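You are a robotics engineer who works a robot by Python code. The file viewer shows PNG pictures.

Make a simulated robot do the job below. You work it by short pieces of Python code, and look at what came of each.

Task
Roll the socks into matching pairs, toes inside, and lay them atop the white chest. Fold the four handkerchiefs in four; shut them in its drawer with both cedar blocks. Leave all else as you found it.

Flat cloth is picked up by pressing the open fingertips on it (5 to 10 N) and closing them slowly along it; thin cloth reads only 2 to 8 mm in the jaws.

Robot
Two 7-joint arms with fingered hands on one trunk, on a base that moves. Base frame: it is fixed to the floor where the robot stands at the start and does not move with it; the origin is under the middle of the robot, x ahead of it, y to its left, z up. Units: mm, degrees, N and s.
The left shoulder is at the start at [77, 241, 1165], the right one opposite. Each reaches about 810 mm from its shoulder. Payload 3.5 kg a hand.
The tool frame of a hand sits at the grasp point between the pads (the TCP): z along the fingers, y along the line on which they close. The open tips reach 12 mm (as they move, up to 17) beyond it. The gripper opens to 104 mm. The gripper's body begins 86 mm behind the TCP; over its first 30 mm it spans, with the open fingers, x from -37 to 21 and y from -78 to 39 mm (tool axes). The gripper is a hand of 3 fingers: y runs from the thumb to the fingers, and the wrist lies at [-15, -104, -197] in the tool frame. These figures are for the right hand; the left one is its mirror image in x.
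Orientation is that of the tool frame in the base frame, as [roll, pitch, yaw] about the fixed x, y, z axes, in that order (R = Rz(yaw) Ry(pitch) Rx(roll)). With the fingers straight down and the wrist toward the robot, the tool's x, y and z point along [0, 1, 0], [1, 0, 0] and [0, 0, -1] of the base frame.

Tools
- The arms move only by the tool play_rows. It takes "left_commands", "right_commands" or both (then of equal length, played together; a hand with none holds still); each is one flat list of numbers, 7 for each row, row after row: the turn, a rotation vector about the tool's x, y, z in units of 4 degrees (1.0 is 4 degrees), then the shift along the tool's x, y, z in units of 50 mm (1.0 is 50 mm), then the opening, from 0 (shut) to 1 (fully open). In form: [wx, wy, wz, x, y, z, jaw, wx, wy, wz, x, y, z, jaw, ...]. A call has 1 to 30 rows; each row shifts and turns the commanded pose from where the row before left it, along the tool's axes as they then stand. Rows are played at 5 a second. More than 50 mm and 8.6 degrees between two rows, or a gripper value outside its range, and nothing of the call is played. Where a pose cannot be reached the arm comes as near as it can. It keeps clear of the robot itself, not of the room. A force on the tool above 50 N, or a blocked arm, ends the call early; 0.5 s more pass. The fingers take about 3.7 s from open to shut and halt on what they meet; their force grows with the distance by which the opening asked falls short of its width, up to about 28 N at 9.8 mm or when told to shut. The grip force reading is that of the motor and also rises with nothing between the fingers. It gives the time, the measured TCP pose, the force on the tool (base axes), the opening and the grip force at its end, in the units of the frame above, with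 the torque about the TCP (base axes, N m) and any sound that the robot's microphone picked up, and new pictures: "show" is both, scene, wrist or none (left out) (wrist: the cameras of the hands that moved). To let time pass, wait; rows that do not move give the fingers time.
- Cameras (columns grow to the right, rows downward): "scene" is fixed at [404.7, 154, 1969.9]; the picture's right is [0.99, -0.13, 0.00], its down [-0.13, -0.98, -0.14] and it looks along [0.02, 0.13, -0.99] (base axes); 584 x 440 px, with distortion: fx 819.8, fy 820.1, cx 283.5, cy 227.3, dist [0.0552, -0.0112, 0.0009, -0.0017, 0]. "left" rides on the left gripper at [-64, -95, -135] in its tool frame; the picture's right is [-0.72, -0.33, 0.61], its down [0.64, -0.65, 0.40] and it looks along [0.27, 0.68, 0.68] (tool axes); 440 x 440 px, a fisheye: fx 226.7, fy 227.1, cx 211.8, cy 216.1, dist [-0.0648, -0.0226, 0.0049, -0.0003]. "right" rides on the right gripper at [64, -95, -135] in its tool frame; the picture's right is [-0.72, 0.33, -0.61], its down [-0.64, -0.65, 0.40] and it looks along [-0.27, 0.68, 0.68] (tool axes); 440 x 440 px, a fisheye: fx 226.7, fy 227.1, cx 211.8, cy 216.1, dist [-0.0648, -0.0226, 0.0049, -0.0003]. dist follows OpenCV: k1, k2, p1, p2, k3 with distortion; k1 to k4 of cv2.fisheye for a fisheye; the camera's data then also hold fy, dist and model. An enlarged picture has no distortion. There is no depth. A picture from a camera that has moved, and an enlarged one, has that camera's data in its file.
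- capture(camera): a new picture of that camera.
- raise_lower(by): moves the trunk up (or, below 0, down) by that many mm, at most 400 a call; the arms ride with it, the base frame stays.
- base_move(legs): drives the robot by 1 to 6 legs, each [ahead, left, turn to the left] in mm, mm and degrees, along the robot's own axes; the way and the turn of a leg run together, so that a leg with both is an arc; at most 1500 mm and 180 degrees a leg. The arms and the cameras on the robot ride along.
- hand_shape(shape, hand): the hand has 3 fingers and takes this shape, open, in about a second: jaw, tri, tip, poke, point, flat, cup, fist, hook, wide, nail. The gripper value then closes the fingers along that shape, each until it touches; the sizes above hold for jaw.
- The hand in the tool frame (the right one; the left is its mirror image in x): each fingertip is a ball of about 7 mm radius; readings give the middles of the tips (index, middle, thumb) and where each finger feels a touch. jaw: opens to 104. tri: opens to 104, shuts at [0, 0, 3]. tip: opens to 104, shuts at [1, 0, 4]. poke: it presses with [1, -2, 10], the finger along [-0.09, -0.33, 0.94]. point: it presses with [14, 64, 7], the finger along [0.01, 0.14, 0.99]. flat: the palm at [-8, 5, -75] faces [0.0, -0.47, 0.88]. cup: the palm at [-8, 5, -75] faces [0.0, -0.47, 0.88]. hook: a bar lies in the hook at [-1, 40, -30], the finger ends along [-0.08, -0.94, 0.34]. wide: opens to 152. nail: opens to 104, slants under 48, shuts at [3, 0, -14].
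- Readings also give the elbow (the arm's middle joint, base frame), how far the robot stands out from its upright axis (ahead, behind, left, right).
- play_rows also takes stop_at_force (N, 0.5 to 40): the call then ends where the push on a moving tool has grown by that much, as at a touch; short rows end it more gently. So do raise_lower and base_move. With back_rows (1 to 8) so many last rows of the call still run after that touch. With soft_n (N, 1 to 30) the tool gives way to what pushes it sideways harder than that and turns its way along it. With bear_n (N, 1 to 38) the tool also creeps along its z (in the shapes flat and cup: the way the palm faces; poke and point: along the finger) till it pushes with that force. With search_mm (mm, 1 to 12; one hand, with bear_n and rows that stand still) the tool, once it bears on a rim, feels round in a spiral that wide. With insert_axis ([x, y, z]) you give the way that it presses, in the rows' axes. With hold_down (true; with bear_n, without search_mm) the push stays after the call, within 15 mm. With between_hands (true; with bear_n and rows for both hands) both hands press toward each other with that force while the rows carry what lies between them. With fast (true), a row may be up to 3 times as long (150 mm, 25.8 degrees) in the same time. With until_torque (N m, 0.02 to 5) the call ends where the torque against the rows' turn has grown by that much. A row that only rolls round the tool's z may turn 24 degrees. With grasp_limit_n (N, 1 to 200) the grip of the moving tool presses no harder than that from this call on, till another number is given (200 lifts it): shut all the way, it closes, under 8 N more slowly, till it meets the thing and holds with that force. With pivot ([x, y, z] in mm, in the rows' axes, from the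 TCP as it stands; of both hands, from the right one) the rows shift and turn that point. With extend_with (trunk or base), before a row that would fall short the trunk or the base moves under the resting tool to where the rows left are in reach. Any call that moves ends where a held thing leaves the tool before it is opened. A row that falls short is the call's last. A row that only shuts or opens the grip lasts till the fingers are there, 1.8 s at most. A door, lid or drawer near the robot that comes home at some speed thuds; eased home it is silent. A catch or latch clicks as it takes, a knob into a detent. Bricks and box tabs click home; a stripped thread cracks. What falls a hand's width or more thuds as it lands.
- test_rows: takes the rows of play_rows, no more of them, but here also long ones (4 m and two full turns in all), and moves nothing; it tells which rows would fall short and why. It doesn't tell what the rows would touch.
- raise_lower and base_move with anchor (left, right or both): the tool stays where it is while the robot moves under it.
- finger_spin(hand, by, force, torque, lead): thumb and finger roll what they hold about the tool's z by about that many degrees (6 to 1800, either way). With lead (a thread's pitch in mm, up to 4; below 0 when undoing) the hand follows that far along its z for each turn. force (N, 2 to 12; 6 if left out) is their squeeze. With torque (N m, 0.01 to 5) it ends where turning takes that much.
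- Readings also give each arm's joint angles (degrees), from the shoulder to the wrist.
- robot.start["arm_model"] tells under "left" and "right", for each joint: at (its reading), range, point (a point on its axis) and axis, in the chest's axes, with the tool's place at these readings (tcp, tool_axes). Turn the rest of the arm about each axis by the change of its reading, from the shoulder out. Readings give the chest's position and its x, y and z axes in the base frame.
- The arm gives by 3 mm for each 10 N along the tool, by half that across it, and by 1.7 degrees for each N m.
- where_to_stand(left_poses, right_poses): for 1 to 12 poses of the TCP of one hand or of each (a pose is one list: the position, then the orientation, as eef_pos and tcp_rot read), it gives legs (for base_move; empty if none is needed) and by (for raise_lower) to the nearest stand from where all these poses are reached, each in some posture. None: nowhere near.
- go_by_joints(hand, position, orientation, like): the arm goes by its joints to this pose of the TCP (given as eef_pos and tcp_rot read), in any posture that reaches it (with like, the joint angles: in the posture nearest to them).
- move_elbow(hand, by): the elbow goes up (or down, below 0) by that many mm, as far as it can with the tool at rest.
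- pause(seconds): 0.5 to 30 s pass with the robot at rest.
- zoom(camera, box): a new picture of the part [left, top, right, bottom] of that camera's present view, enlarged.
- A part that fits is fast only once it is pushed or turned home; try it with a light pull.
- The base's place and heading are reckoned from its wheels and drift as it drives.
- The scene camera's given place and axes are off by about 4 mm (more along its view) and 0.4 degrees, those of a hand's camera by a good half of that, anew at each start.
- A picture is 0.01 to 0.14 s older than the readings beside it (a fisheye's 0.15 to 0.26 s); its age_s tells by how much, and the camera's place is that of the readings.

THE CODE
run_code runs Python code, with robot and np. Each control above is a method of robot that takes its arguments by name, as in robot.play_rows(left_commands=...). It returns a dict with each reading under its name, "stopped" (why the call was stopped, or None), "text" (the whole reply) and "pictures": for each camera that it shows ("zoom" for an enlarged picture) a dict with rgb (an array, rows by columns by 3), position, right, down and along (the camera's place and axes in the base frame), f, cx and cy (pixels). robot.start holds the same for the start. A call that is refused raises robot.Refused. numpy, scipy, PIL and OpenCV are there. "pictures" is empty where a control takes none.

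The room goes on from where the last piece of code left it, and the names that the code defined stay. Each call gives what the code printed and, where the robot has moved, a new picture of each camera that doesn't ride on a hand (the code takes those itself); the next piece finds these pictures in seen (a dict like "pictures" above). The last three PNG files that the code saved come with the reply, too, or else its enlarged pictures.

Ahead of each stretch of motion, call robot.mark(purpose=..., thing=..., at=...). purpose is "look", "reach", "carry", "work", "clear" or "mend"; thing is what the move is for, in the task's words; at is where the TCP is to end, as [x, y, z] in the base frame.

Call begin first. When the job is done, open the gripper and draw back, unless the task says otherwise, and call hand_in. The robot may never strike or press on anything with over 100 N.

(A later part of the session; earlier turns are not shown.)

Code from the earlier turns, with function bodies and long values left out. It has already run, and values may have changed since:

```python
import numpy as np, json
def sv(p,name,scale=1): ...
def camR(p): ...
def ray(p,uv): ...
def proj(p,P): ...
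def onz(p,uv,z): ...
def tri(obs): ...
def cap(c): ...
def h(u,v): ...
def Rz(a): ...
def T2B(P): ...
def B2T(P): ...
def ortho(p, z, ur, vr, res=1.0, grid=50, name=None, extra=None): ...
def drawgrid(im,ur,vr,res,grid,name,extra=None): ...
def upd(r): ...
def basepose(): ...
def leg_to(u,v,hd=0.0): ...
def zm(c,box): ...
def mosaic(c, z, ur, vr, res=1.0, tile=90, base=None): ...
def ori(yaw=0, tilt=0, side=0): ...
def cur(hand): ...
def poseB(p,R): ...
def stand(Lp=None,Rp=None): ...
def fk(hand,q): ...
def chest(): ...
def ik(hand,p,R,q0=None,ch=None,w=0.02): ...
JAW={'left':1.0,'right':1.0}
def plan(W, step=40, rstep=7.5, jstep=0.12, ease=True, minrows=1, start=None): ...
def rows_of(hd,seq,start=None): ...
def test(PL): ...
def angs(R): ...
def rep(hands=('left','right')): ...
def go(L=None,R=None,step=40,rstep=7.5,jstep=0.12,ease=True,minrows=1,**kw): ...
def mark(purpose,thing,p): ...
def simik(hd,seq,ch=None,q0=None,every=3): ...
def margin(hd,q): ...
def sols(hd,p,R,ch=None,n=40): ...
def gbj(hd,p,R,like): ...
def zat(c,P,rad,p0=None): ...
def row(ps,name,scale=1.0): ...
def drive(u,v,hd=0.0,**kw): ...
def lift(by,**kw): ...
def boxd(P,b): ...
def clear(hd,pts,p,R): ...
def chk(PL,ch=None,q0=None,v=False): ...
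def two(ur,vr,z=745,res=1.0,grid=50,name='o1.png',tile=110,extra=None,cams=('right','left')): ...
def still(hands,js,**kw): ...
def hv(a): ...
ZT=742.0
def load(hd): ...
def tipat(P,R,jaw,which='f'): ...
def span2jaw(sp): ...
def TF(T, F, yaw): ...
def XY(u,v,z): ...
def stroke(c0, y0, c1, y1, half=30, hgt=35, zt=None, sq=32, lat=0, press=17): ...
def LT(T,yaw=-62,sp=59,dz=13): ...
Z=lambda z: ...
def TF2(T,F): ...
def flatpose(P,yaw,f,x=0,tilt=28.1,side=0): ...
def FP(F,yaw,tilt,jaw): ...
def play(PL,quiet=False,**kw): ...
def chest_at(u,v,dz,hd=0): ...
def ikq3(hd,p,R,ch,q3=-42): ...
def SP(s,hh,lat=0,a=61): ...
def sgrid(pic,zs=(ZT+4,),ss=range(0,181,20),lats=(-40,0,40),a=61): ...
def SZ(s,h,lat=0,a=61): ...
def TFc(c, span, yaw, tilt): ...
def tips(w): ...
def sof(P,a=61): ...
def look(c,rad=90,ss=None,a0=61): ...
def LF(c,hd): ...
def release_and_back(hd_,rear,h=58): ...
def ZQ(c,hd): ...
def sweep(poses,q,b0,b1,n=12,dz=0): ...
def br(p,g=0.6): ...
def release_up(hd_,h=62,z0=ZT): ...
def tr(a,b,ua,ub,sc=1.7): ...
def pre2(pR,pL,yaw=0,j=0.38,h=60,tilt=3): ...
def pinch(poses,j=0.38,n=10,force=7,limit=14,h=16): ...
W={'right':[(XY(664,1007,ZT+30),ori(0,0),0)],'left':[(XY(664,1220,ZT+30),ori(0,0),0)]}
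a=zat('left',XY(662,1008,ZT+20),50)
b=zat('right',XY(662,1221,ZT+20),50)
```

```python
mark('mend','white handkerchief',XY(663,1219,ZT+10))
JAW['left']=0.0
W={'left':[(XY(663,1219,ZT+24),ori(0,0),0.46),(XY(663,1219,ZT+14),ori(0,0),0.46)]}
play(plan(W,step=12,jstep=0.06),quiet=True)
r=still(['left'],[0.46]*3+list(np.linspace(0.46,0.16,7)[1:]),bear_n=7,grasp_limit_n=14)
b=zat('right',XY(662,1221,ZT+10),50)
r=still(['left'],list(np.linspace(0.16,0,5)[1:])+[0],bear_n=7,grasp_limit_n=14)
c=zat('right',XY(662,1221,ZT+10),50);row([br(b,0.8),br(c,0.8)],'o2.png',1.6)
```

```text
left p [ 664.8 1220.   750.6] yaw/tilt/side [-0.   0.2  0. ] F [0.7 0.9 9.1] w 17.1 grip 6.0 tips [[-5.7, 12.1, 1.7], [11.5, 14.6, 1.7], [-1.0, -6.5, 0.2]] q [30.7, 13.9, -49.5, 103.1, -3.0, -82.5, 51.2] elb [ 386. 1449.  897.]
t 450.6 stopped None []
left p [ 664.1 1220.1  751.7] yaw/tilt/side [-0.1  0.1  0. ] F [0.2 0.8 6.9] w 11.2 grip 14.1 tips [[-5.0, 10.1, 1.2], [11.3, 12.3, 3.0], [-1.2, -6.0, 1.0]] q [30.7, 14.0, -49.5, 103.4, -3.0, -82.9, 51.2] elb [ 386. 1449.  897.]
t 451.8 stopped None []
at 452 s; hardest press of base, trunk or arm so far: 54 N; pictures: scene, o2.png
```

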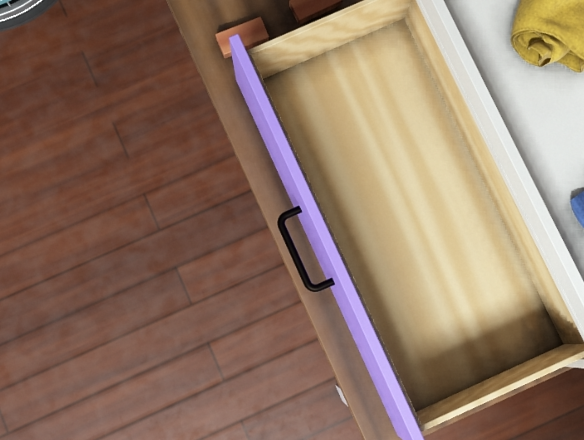

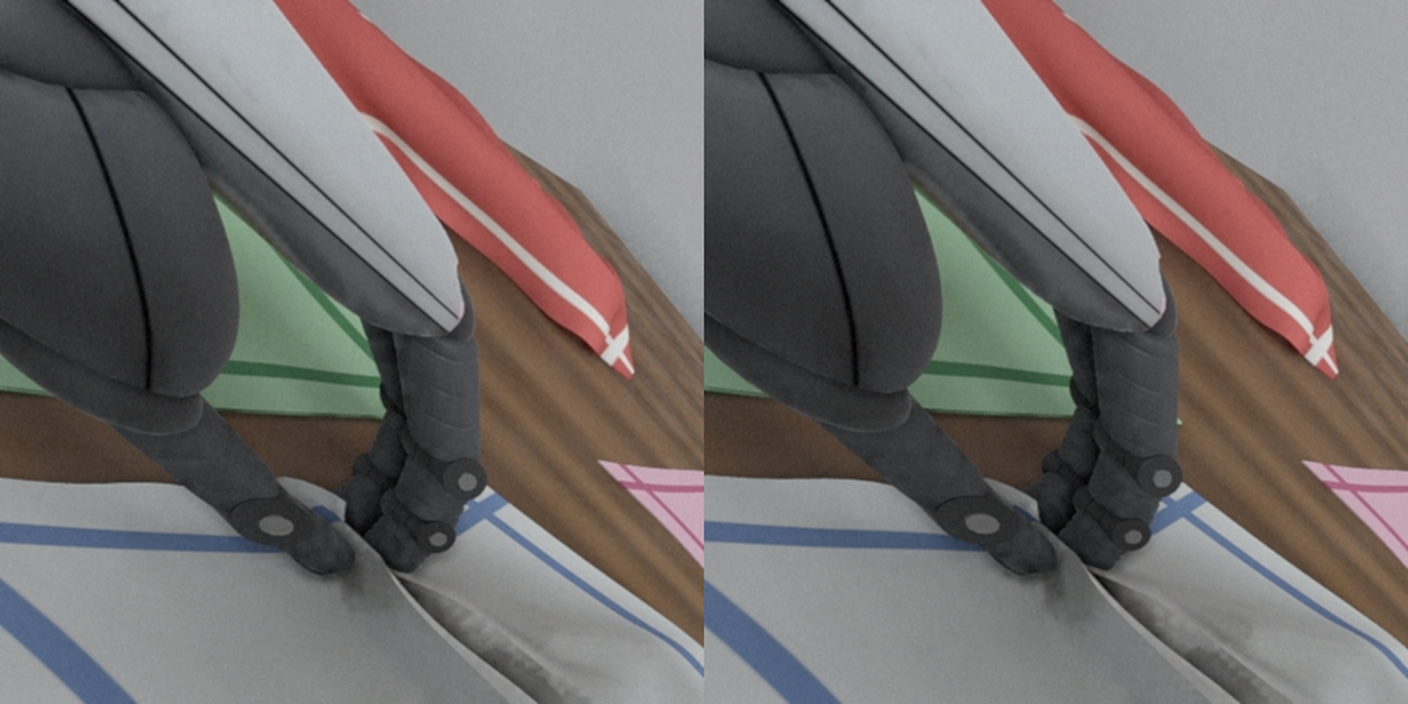

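```python
mark('work','white handkerchief',XY(664,1007,ZT+150))
W={'right':[(XY(664,1007,ZT+36),ori(0,0),0),(XY(664,1007,ZT+148),ori(0,0),0)],'left':[(XY(664,1220,ZT+32),ori(0,0),0),(XY(664,1220,ZT+148),ori(0,0),0)]}
PL=plan(W,step=16); chk(PL); play(PL)
a=cap('right');b=cap('left');row([a,b],'o2.png',1.8)
```

```text
right rows 10 ikerr 0.0 jmargin 19 clear ('hand-table', 82, 0) q [ 65.  42. -69. 125.  33. -91.  72.] elb [ 465.  732. 1043.]
left rows 10 ikerr 0.0 jmargin 7 clear ('hand-table', 71, 0) q [  42.   10.  -44.  117.    5. -108.   46.] elb [ 440. 1430.  926.]
right p [ 663.5 1006.5  889.8] yaw/tilt/side [ 0.1 -0.2 -0.2] F [ 0.1 -0.3  0.4] w 0.0 grip 3.0 tips [[6.7, 1.2, 4.5], [-11.2, 2.5, 3.8], [-2.0, -6.9, 2.6]] q [65.4, 42.5, -68.6, 124.8, 32.9, -90.7, 71.5] elb [ 465.  732. 1043.]
left p [ 663.9 1220.3  886. ] yaw/tilt/side [-0.1 -0.3  0.1] F [-0.2  0.3  0.2] w 6.6 grip 14.0 tips [[-5.1, 8.8, 2.9], [11.3, 9.2, 2.4], [-0.9, -6.0, 2.3]] q [43.7, 12.3, -46.2, 117.1, 7.3, -106.7, 49.1] elb [ 445. 1441.  933.]
t 454.7 stopped None []
at 455 s; hardest press of base, trunk or arm so far: 54 N; pictures: scene, o2.png
```

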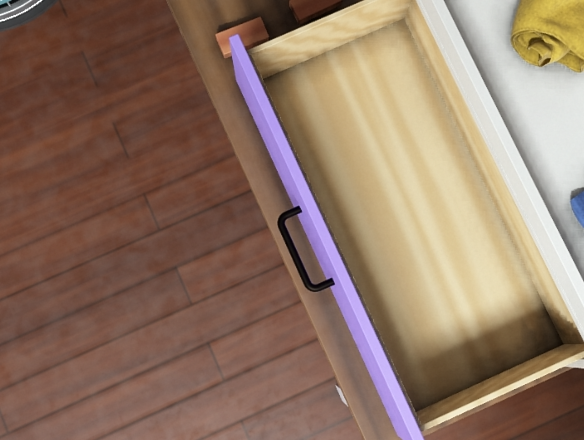

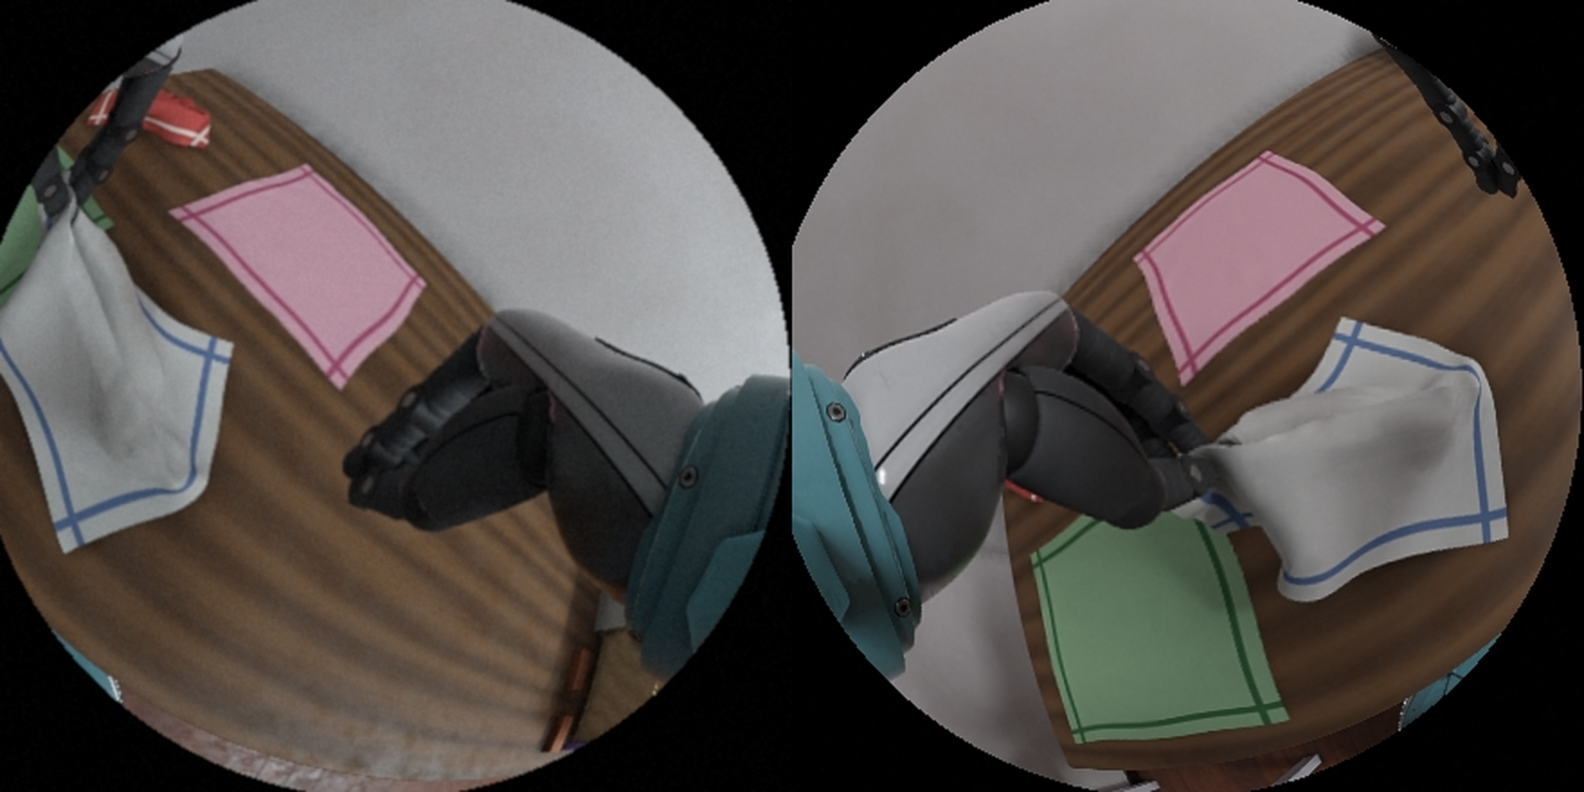

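```python
two((480,820),(950,1290),z=745,res=0.55)
a=zat('right',XY(655,1080,ZT+10),120);b=zat('left',XY(655,1080,ZT+10),120);row([br(a,0.8),br(b,0.8)],'o2.png',1.7)
```

```text
at 459 s; hardest press of base, trunk or arm so far: 54 N; pictures: o1.png, o2.png
```

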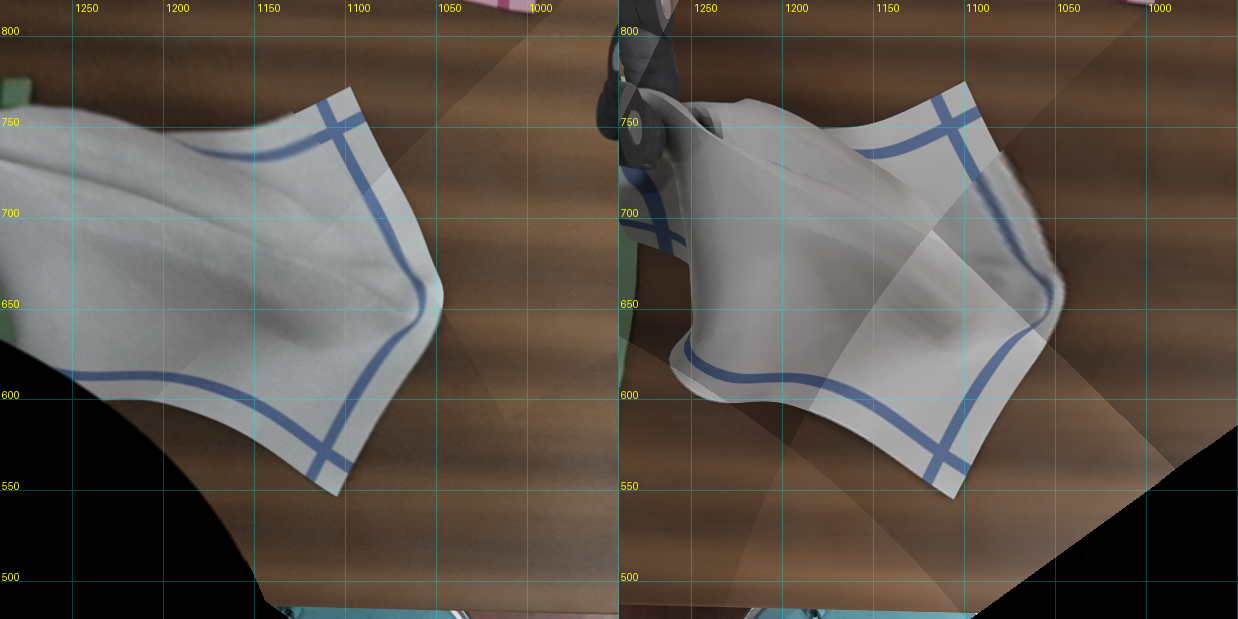

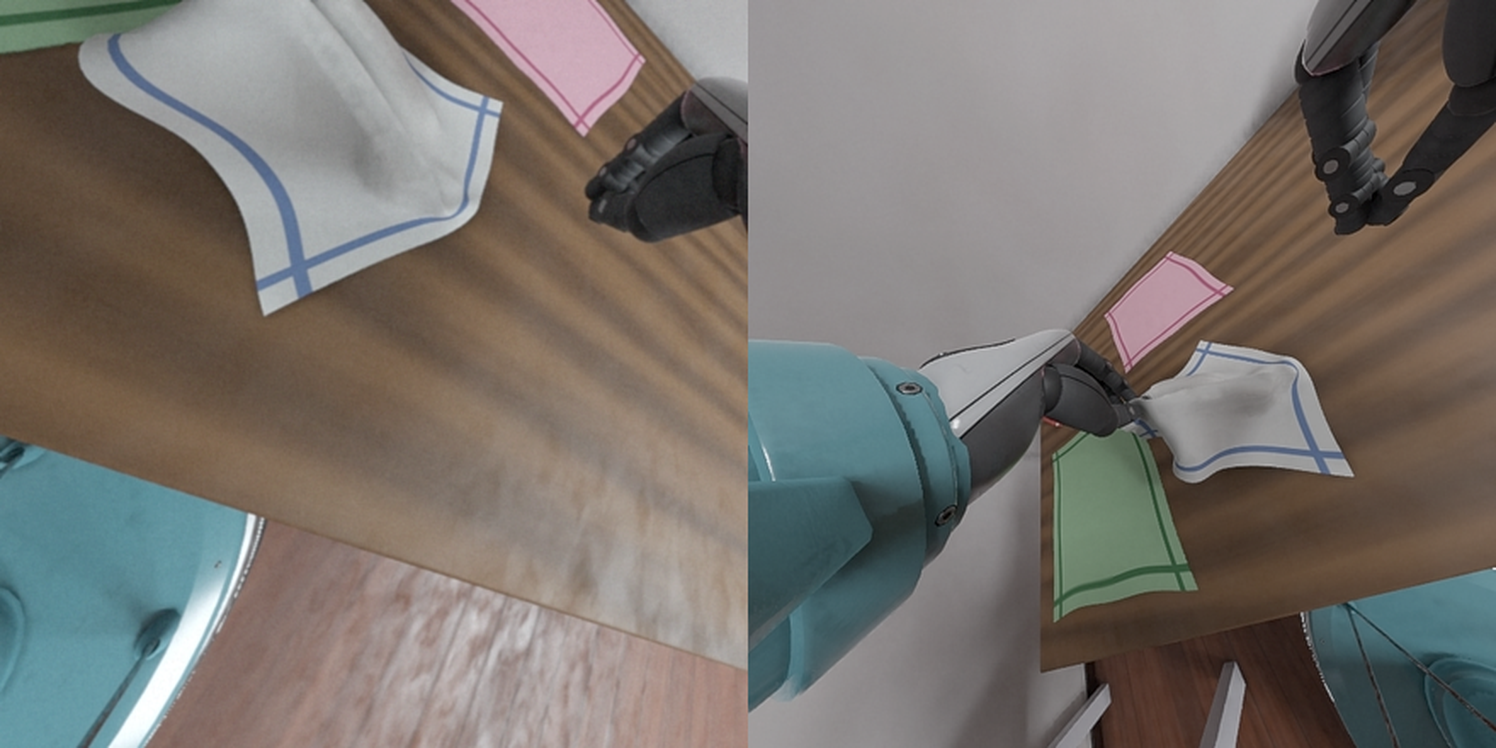

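```python
mark('mend','white handkerchief',XY(657,1072,ZT+10))
W={'right':[(XY(660,1030,ZT+85),ori(0,0),0.3),(XY(657,1068,ZT+40),ori(0,0),0.56),(XY(657,1072,ZT+14),ori(0,0),0.56)]}
PL=plan(W,step=22,jstep=0.06); chk(PL); play(PL,quiet=True)
r=still(['right'],[0.56]*3+list(np.linspace(0.56,0,13)[1:])+[0],bear_n=7,grasp_limit_n=14)
a=zat('right',XY(657,1072,ZT+10),60);b=zat('left',XY(657,1072,ZT+10),60);row([br(a,0.8),br(b,0.8)],'o2.png',1.6)
```

```text
right rows 13 ikerr 0.0 jmargin 20 clear ('hand-table', 66, 12) q [ 54.  29. -80. 108.  13. -80.  78.] elb [459. 794. 976.]
right p [ 658.6 1073.2  751.4] yaw/tilt/side [0.1 0.4 0.3] F [ 0.3 -0.5  7.7] w 11.5 grip 13.4 tips [[6.0, 10.9, 1.5], [-11.2, 12.2, 2.7], [0.4, -3.8, 0.1]] q [53.1, 28.8, -78.9, 106.6, 12.1, -79.3, 78.0] elb [456. 795. 972.]
t 468.0 stopped None []
at 468 s; hardest press of base, trunk or arm so far: 54 N; pictures: scene, o2.png
```

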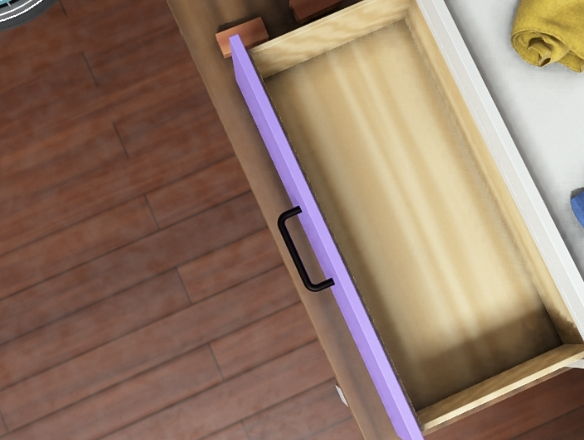

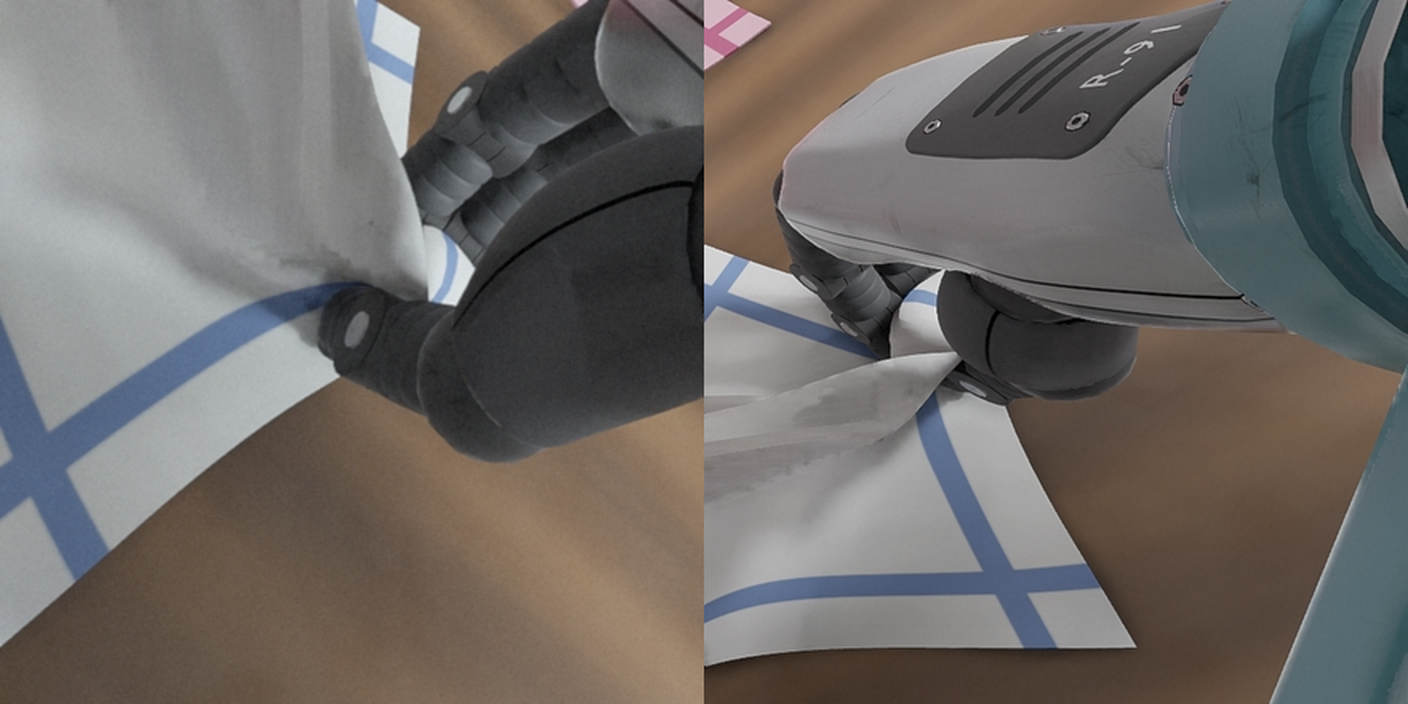

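```python
mark('work','white handkerchief',XY(664,1015,ZT+144))
W={'right':[(XY(659,1052,ZT+36),ori(0,0),0),(XY(661,1026,ZT+90),ori(0,0),0),(XY(664,1015,ZT+144),ori(0,0),0)]}
PL=plan(W,step=16); chk(PL); play(PL)
a=cap('right');b=cap('left');row([br(a,0.8),br(b,0.8)],'o2.png',1.8)
```

```text
right rows 11 ikerr 0.0 jmargin 20 clear ('hand-table', 68, 0) q [ 64.  41. -68. 124.  31. -91.  72.] elb [ 467.  740. 1036.]
right p [ 663.3 1014.7  882.4] yaw/tilt/side [-0.3 -0.  -0.2] F [-0.   0.3 -0.1] w 11.2 grip 14.0 tips [[5.1, 11.0, 2.4], [-10.2, 11.6, 2.7], [0.4, -3.8, 0.1]] q [63.3, 40.3, -67.9, 123.9, 30.4, -91.6, 71.5] elb [ 465.  741. 1033.]
t 470.7 stopped None []
at 471 s; hardest press of base, trunk or arm so far: 54 N; pictures: scene, o2.png
```

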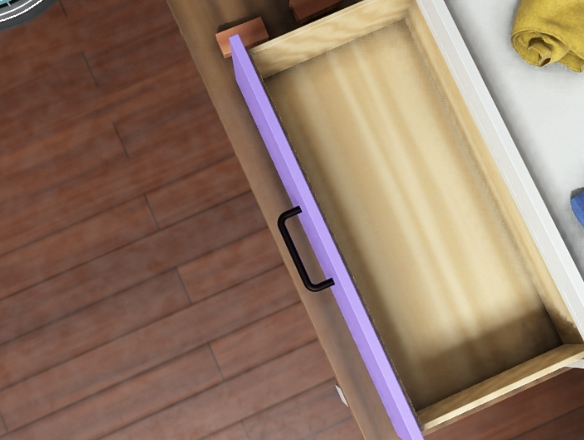

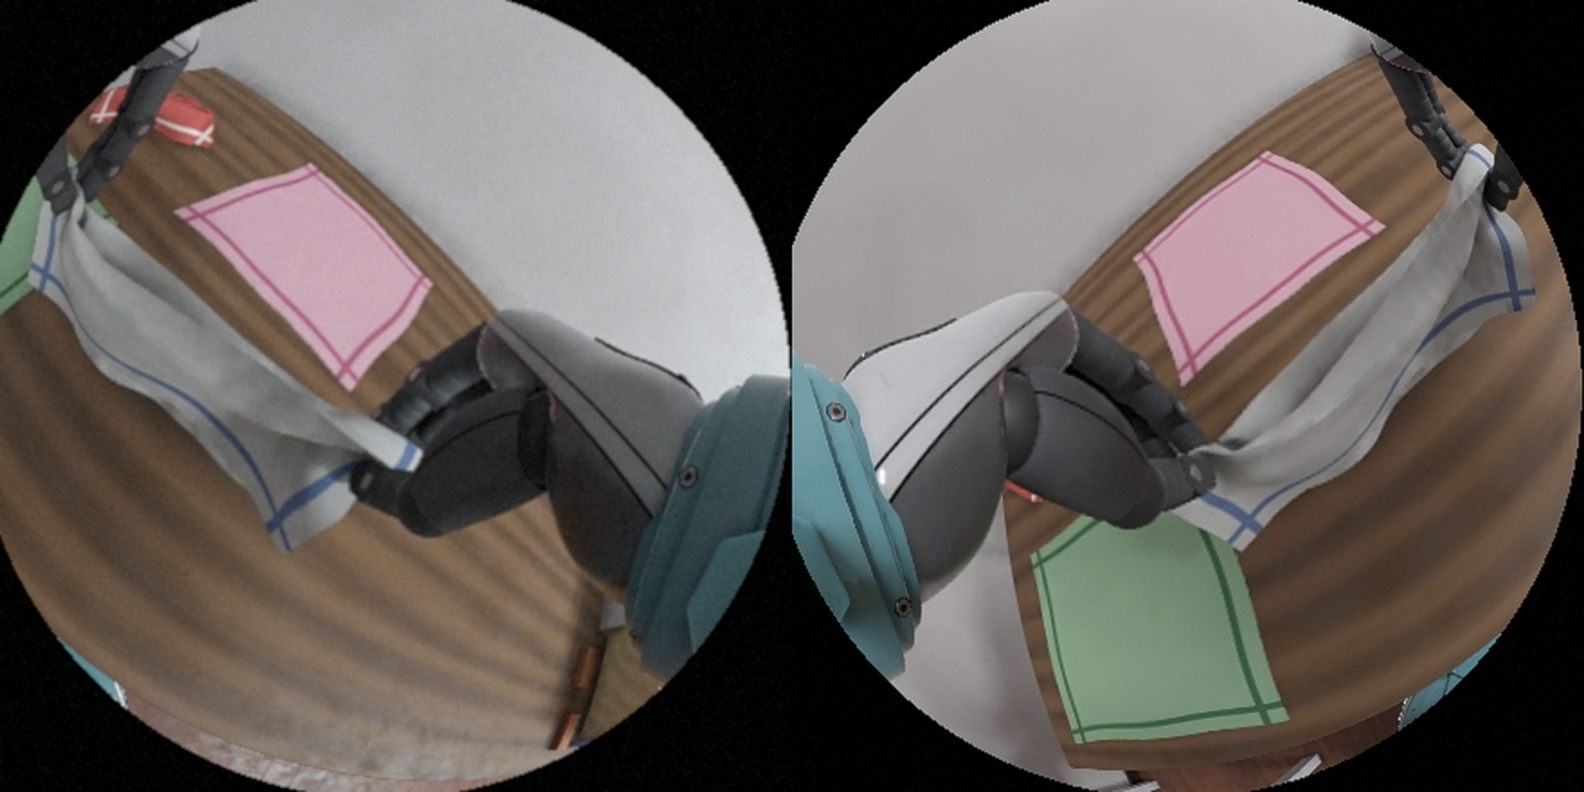

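```python
def lay_away(u0,vR,vL,h0=146,L=112):
    pts=[(u0+5,h0-4,0),(u0+30,112,-4),(u0+62,76,-10),(u0+95,42,-19),(u0+L+8,20,-28)]
    return {'right':[(XY(u,vR,ZT+h),ori(0,t),0) for u,h,t in pts],'left':[(XY(u,vL,ZT+h),ori(0,t),0) for u,h,t in pts]}
W=lay_away(655,1010,1222); PL=plan(W,step=16,rstep=6); chk(PL); test(PL)
def lay_toward(u0,vR,vL,h0=150,L=112):
    pts=[(u0,h0,8),(u0-12,122,10),(u0-50,80,16),(u0-88,44,24),(u0-L-8,19,32)]
    return {'right':[(XY(u,vR,ZT+h),ori(0,t),0) for u,h,t in pts],'left':[(XY(u,vL,ZT+h),ori(0,t),0) for u,h,t in pts]}
W2=lay_toward(770,1010,1222); PL2=plan(W2,step=16,rstep=6); chk(PL2); test(PL2)
```

```text
right rows 13 ikerr 0.0 jmargin 19 clear ('hand-table', 72, 12) q [ 71.  13. -67.  48.  54. -75.  32.] elb [ 528.  874. 1035.]
left rows 13 ikerr 0.0 jmargin 9 clear ('hand-table', 72, 12) q [ 66.  -6. -39.  35.  25. -79.  27.] elb [ 521. 1347. 1025.]
right rows 21 ikerr 0.0 jmargin 23 clear ('hand-table', 43, 20) q [ 36.  41. -82. 114. -38. -73.  96.] elb [375. 739. 951.]
left rows 21 ikerr 0.0 jmargin 11 clear ('hand-table', 43, 20) q [ 20.  21. -62. 107. -46. -67.  77.] elb [ 326. 1484.  886.]
at 471 s; hardest press of base, trunk or arm so far: 54 N; pictures: scene
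```

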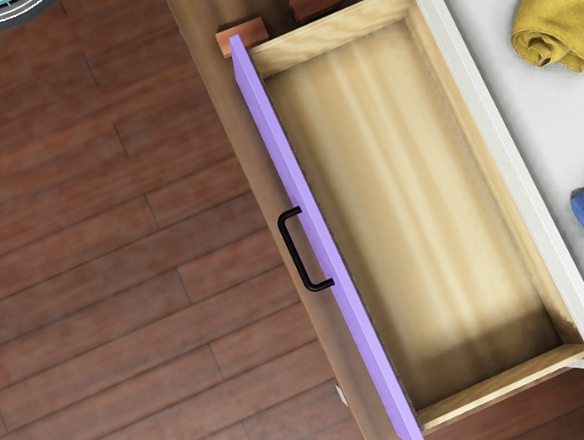

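```python
pts=[(672,142,0),(695,112,-4),(722,78,-10),(750,44,-17),(770,20,-24)]
W={'right':[(XY(u,1008,ZT+h),ori(0,t),0) for u,h,t in pts],'left':[(XY(u,1221,ZT+h),ori(0,t),0) for u,h,t in pts]}
PL=plan(W,step=15,rstep=6); chk(PL)
mark('work','white handkerchief',W['right'][-1][0]); play(PL)
two((560,860),(950,1290),z=745,res=0.55)
```

```text
right rows 13 ikerr 0.0 jmargin 21 clear ('hand-table', 74, 12) q [ 68.  18. -68.  58.  51. -74.  38.] elb [ 518.  849. 1027.]
left rows 13 ikerr 0.0 jmargin 10 clear ('hand-table', 74, 12) q [ 60.  -2. -40.  48.  23. -81.  31.] elb [ 508. 1367.  998.]
right p [ 770.1 1008.6  761.4] yaw/tilt/side [  0.3 -24.2   0.1] F [ 0.2  0.9 -0.1] w 10.8 grip 14.4 tips [[5.9, 11.5, 2.0], [-11.0, 10.5, 2.3], [0.4, -3.8, 0.1]] q [68.7, 17.7, -68.2, 58.1, 51.9, -73.7, 37.6] elb [ 519.  850. 1027.]
left p [ 770.1 1220.9  762.6] yaw/tilt/side [  0.1 -24.   -0.1] F [-0.  -0.5  0.9] w 6.3 grip 14.2 tips [[-5.1, 8.8, 2.9], [11.3, 9.2, 2.4], [-0.9, -6.0, 2.3]] q [62.4, -0.1, -46.7, 48.7, 28.5, -80.2, 33.9] elb [ 513. 1376. 1003.]
t 474.5 stopped None []
at 474 s; hardest press of base, trunk or arm so far: 54 N; pictures: scene, o1.png
```

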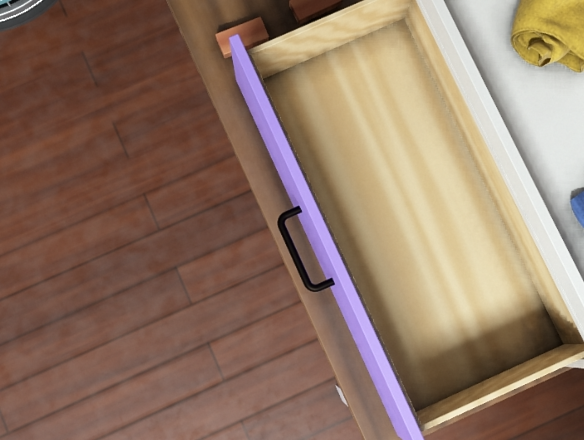

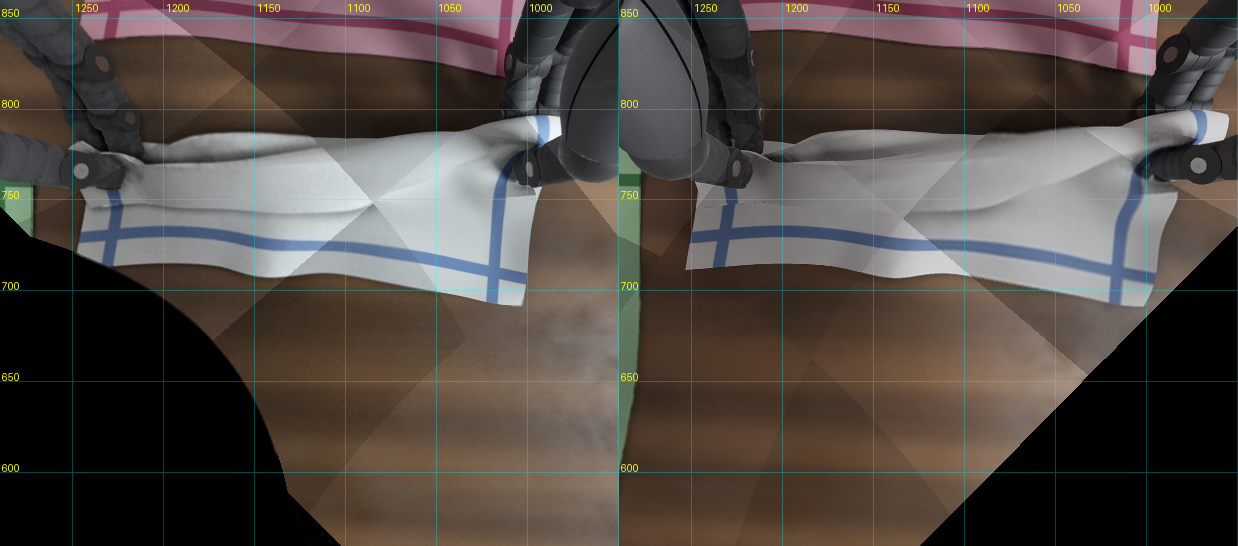

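```python
W={hd:[(XY(782,v,ZT+19),ori(0,-20),0.24),(XY(792,v,ZT+40),ori(0,-12),0.3),(XY(745,v,ZT+70),ori(0,0),0.45)] for hd,v in (('right',1008),('left',1221))}
PL=plan(W,step=14,rstep=6,jstep=0.05); chk(PL)
mark('clear','white handkerchief',W['right'][-1][0]); play(PL)
two((640,860),(950,1290),z=745,res=0.42)
```

```text
right rows 13 ikerr 0.0 jmargin 41 clear ('hand-table', 73, 0) q [ 61.  34. -69.  99.  27. -73.  63.] elb [ 474.  768. 1014.]
left rows 13 ikerr 0.0 jmargin 23 clear ('hand-table', 73, 1) q [ 49.  13. -51.  92.  11. -84.  51.] elb [ 464. 1445.  950.]
right p [ 745.  1008.2  812.1] yaw/tilt/side [-0.1 -0.   0.3] F [0.3 0.6 0.6] w 45.8 grip 0.1 tips [[6.5, 30.3, 4.1], [-10.8, 30.2, 4.3], [-0.4, -30.8, 2.6]] q [61.9, 34.7, -70.3, 99.2, 27.6, -73.0, 63.5] elb [ 475.  767. 1016.]
left p [ 745.  1221.   811.2] yaw/tilt/side [0.1 0.  0.3] F [0.  0.4 0.5] w 46.2 grip 0.1 tips [[-5.5, 30.3, 3.8], [11.1, 30.5, 3.7], [0.6, -30.8, 2.9]] q [49.4, 13.6, -52.5, 92.2, 10.9, -83.7, 51.6] elb [ 466. 1446.  951.]
t 477.5 stopped None []
at 477 s; hardest press of base, trunk or arm so far: 54 N; pictures: scene, o1.png
```

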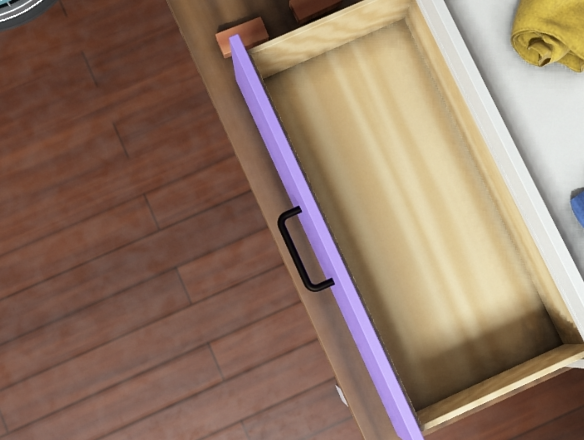

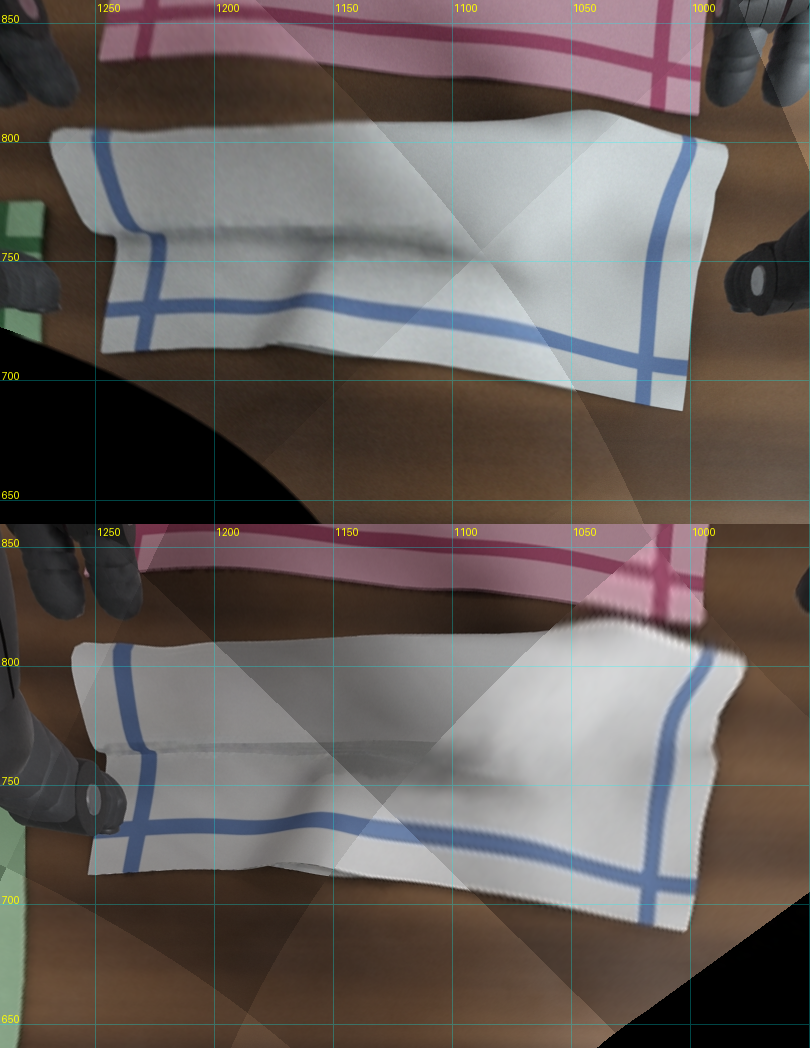

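```python
mark('mend','white handkerchief',XY(747,1200,ZT+11))
W={'left':[(XY(762,1203,ZT+35),ori(0,0),0.37),(XY(764,1200,ZT+16),ori(0,0),0.37)]}
play(plan(W,step=20,jstep=0.06),quiet=True)
def press_move(seq,force=4,n0=3,**kw):
    # seq: {hand:[(du,dv,jaw) absolute offsets per row]}; played with bear_n from the present pose
    cmd={}
    for hd,s in seq.items():
        p,R=cur(hd); rows=[0,0,0,0,0,0,float(JAW[hd])]*n0; last=np.zeros(3)
        for du,dv,j in s:
            d=np.array([du,dv,0.]); t=R.T@(d-last)/50; last=d; rows+=[0,0,0,float(t[0]),float(t[1]),0.0,float(j)]
        cmd[hd+'_commands']=rows; JAW[hd]=s[-1][2]
    r=upd(robot.play_rows(bear_n=force,**cmd,**kw)); rep(list(seq)); return r
press_move({'left':[(-52*(j-0.37),0,j) for j in np.linspace(0.37,0.72,9)[1:]]},force=4)
two((640,860),(950,1290),z=745,res=0.42)
```

```text
left p [ 745.  1200.   751.6] yaw/tilt/side [ 0.1 -0.1 -0.3] F [0.6 0.4 2.9] w 77.7 grip 0.0 tips [[-5.6, 43.4, 4.2], [10.7, 43.8, 4.1], [0.2, -50.2, 2.2]] q [46.0, 9.4, -54.6, 81.9, 5.8, -74.2, 53.7] elb [ 454. 1423.  937.]
t 481.4 stopped None [('left_touch', [None, [7.7, 45.6, 12.3], None])]
at 481 s; hardest press of base, trunk or arm so far: 54 N; pictures: scene, o1.png
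```

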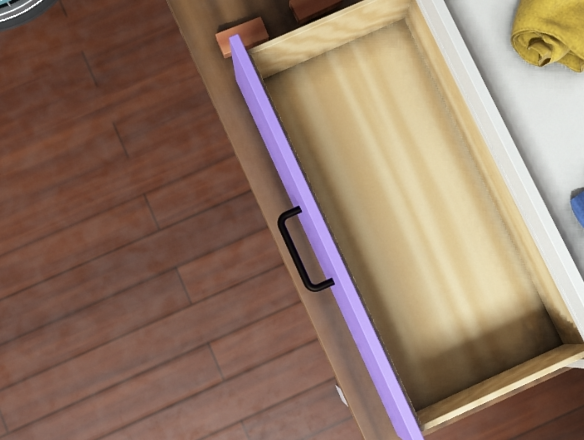

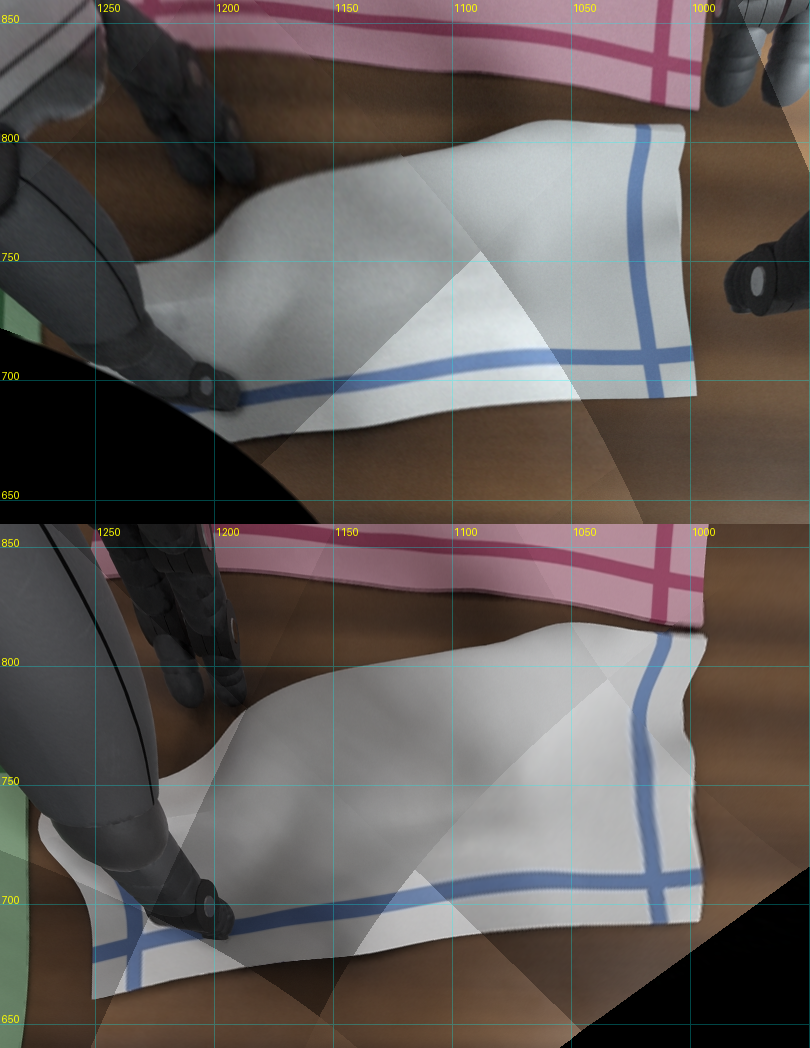

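```python
mark('mend','white handkerchief',XY(690,1232,ZT+60))
W={'left':[(XY(743,1201,ZT+32),ori(0,0),0.72),(XY(690,1232,ZT+62),ori(-10,0),0.5)]}
play(plan(W,step=20,jstep=0.06))
two((620,860),(950,1290),z=745,res=0.42)
a=zat('right',XY(720,1210,ZT+5),80);b=zat('left',XY(720,1210,ZT+5),80);row([br(a,0.9),br(b,0.9)],'o2.png',1.6)
```

```text
left p [ 689.7 1232.1  803.5] yaw/tilt/side [-10.3   0.2   0. ] F [0.  0.4 0.4] w 53.5 grip 0.6 tips [[-5.9, 32.8, 3.3], [11.5, 33.1, 4.6], [-0.2, -34.9, 3.1]] q [42.0, 21.7, -52.3, 106.8, 13.5, -82.1, 45.7] elb [ 431. 1488.  935.]
t 483.1 stopped None []
at 483 s; hardest press of base, trunk or arm so far: 54 N; pictures: scene, o1.png, o2.png
```

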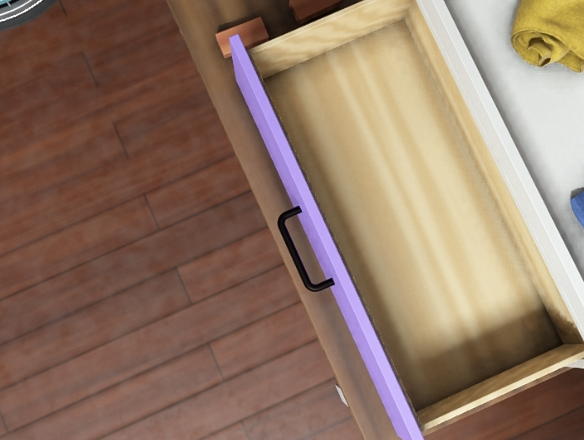

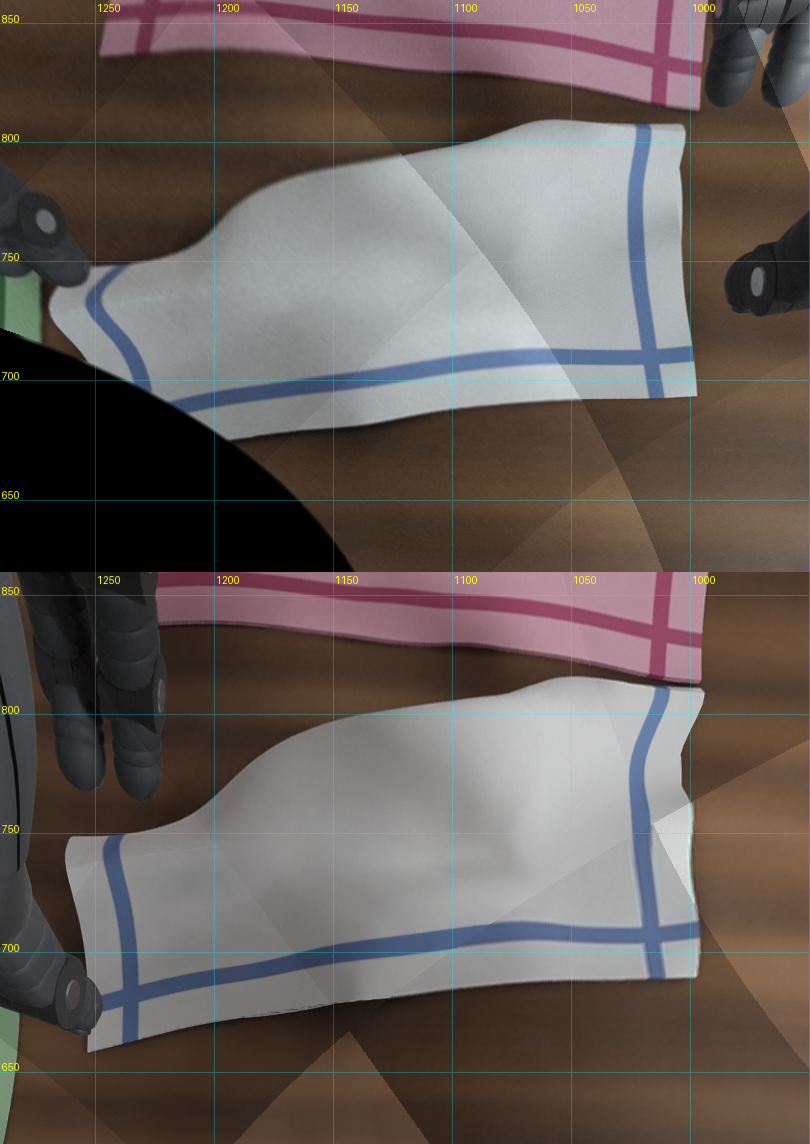

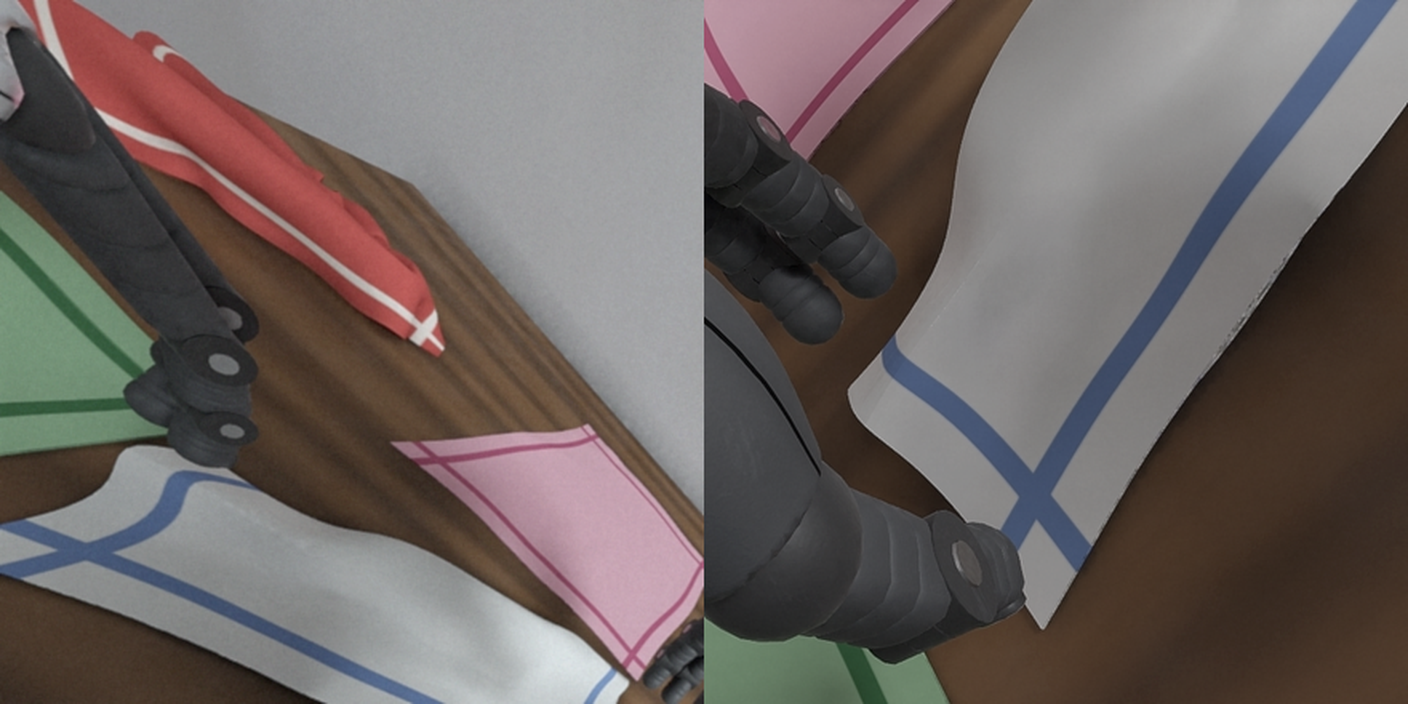

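```python
def pose_from_thumb(T,yaw,j,h):
    y=7.5+52*j; c=XY(T[0],T[1],ZT+h)+y*hv(yaw); return (c,ori(yaw,0),j)
TR,TL=(702,1008),(671,1242); yR,yL=68,-62; j0=0.5
W={'right':[pose_from_thumb(TR,yR-15,j0,55),pose_from_thumb(TR,yR,j0,32),pose_from_thumb(TR,yR,j0,15)],
   'left':[pose_from_thumb(TL,yL+15,j0,55),pose_from_thumb(TL,yL,j0,32),pose_from_thumb(TL,yL,j0,15)]}
PL=plan(W,step=18,rstep=7,jstep=0.06); chk(PL); print(test(PL))
end={hd:[(W[hd][-1][0]+26*hv(y),W[hd][-1][1],0.0)] for hd,y in (('right',yR),('left',yL))}
PLx={hd:PL[hd]+end[hd] for hd in PL}; test(PLx)
```

```text
right rows 13 ikerr 0.0 jmargin 45 clear ('hand-table', 67, 12) q [ 64.  35. -77.  80.  83. -45. -33.] elb [ 479.  766. 1024.]
left rows 13 ikerr 0.0 jmargin 35 clear ('hand-table', 67, 12) q [ 50.  26. -59.  89.  56. -56. -15.] elb [ 453. 1509.  964.]
every row is in reach
left fingertips at the last pose, as now bent (base frame): [[345.0, 1327.0, 752.0], [357.0, 1339.0, 752.0], [302.0, 1380.0, 754.0]]
right fingertips at the last pose, as now bent (base frame): [[398.0, 1226.0, 753.0], [415.0, 1224.0, 753.0], [397.0, 1165.0, 755.0]]
at 483 s; hardest press of base, trunk or arm so far: 54 N; pictures: scene
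```

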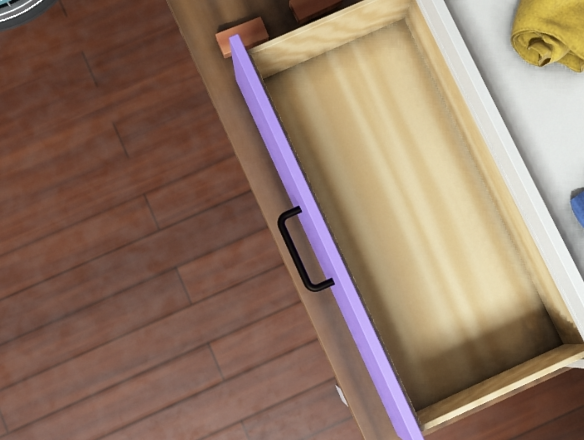

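```python
print(test(PLx).split('\n')[0])
mark('mend','white handkerchief',end['right'][0][0]); play(PL,quiet=True)
def gather(yaws,j0,mode='f',force=7,n=11,limit=14):
    s={'f':1,'t':-1,'c':0}[mode]
    seq={hd:[(*(s*52*(j0-j)*hv(y))[:2],j) for j in list(np.linspace(j0,0,n+1)[1:])+[0]] for hd,y in yaws.items()}
    return press_move(seq,force=force,grasp_limit_n=limit)
gather({'right':yR,'left':yL},j0)
pr,pl=cur('right')[0],cur('left')[0]
a=zat('right',pr,60);b=zat('left',pl,60);row([br(a,0.8),br(b,0.8)],'o2.png',1.6)
```

```text
every row is in reach
right p [ 724.6 1063.1  753.2] yaw/tilt/side [67.9 -0.1 -0.4] F [-0.7 -0.9  6.6] w 9.8 grip 13.8 tips [[4.5, 8.5, 3.4], [-11.1, 10.7, 2.8], [1.4, -5.1, 1.1]] q [66.3, 30.6, -79.2, 76.0, 82.9, -43.9, -32.0] elb [ 492.  787. 1024.]
left p [ 699.6 1189.5  752.2] yaw/tilt/side [-61.7   0.1   0.1] F [-0.6  1.8  7.9] w 9.4 grip 14.0 tips [[-6.9, 7.6, 1.9], [11.0, 9.0, 2.2], [1.5, -7.8, 1.5]] q [51.9, 21.9, -60.6, 83.0, 55.7, -54.7, -15.2] elb [ 467. 1486.  965.]
t 489.6 stopped None []
at 490 s; hardest press of base, trunk or arm so far: 54 N; pictures: scene, o2.png
```

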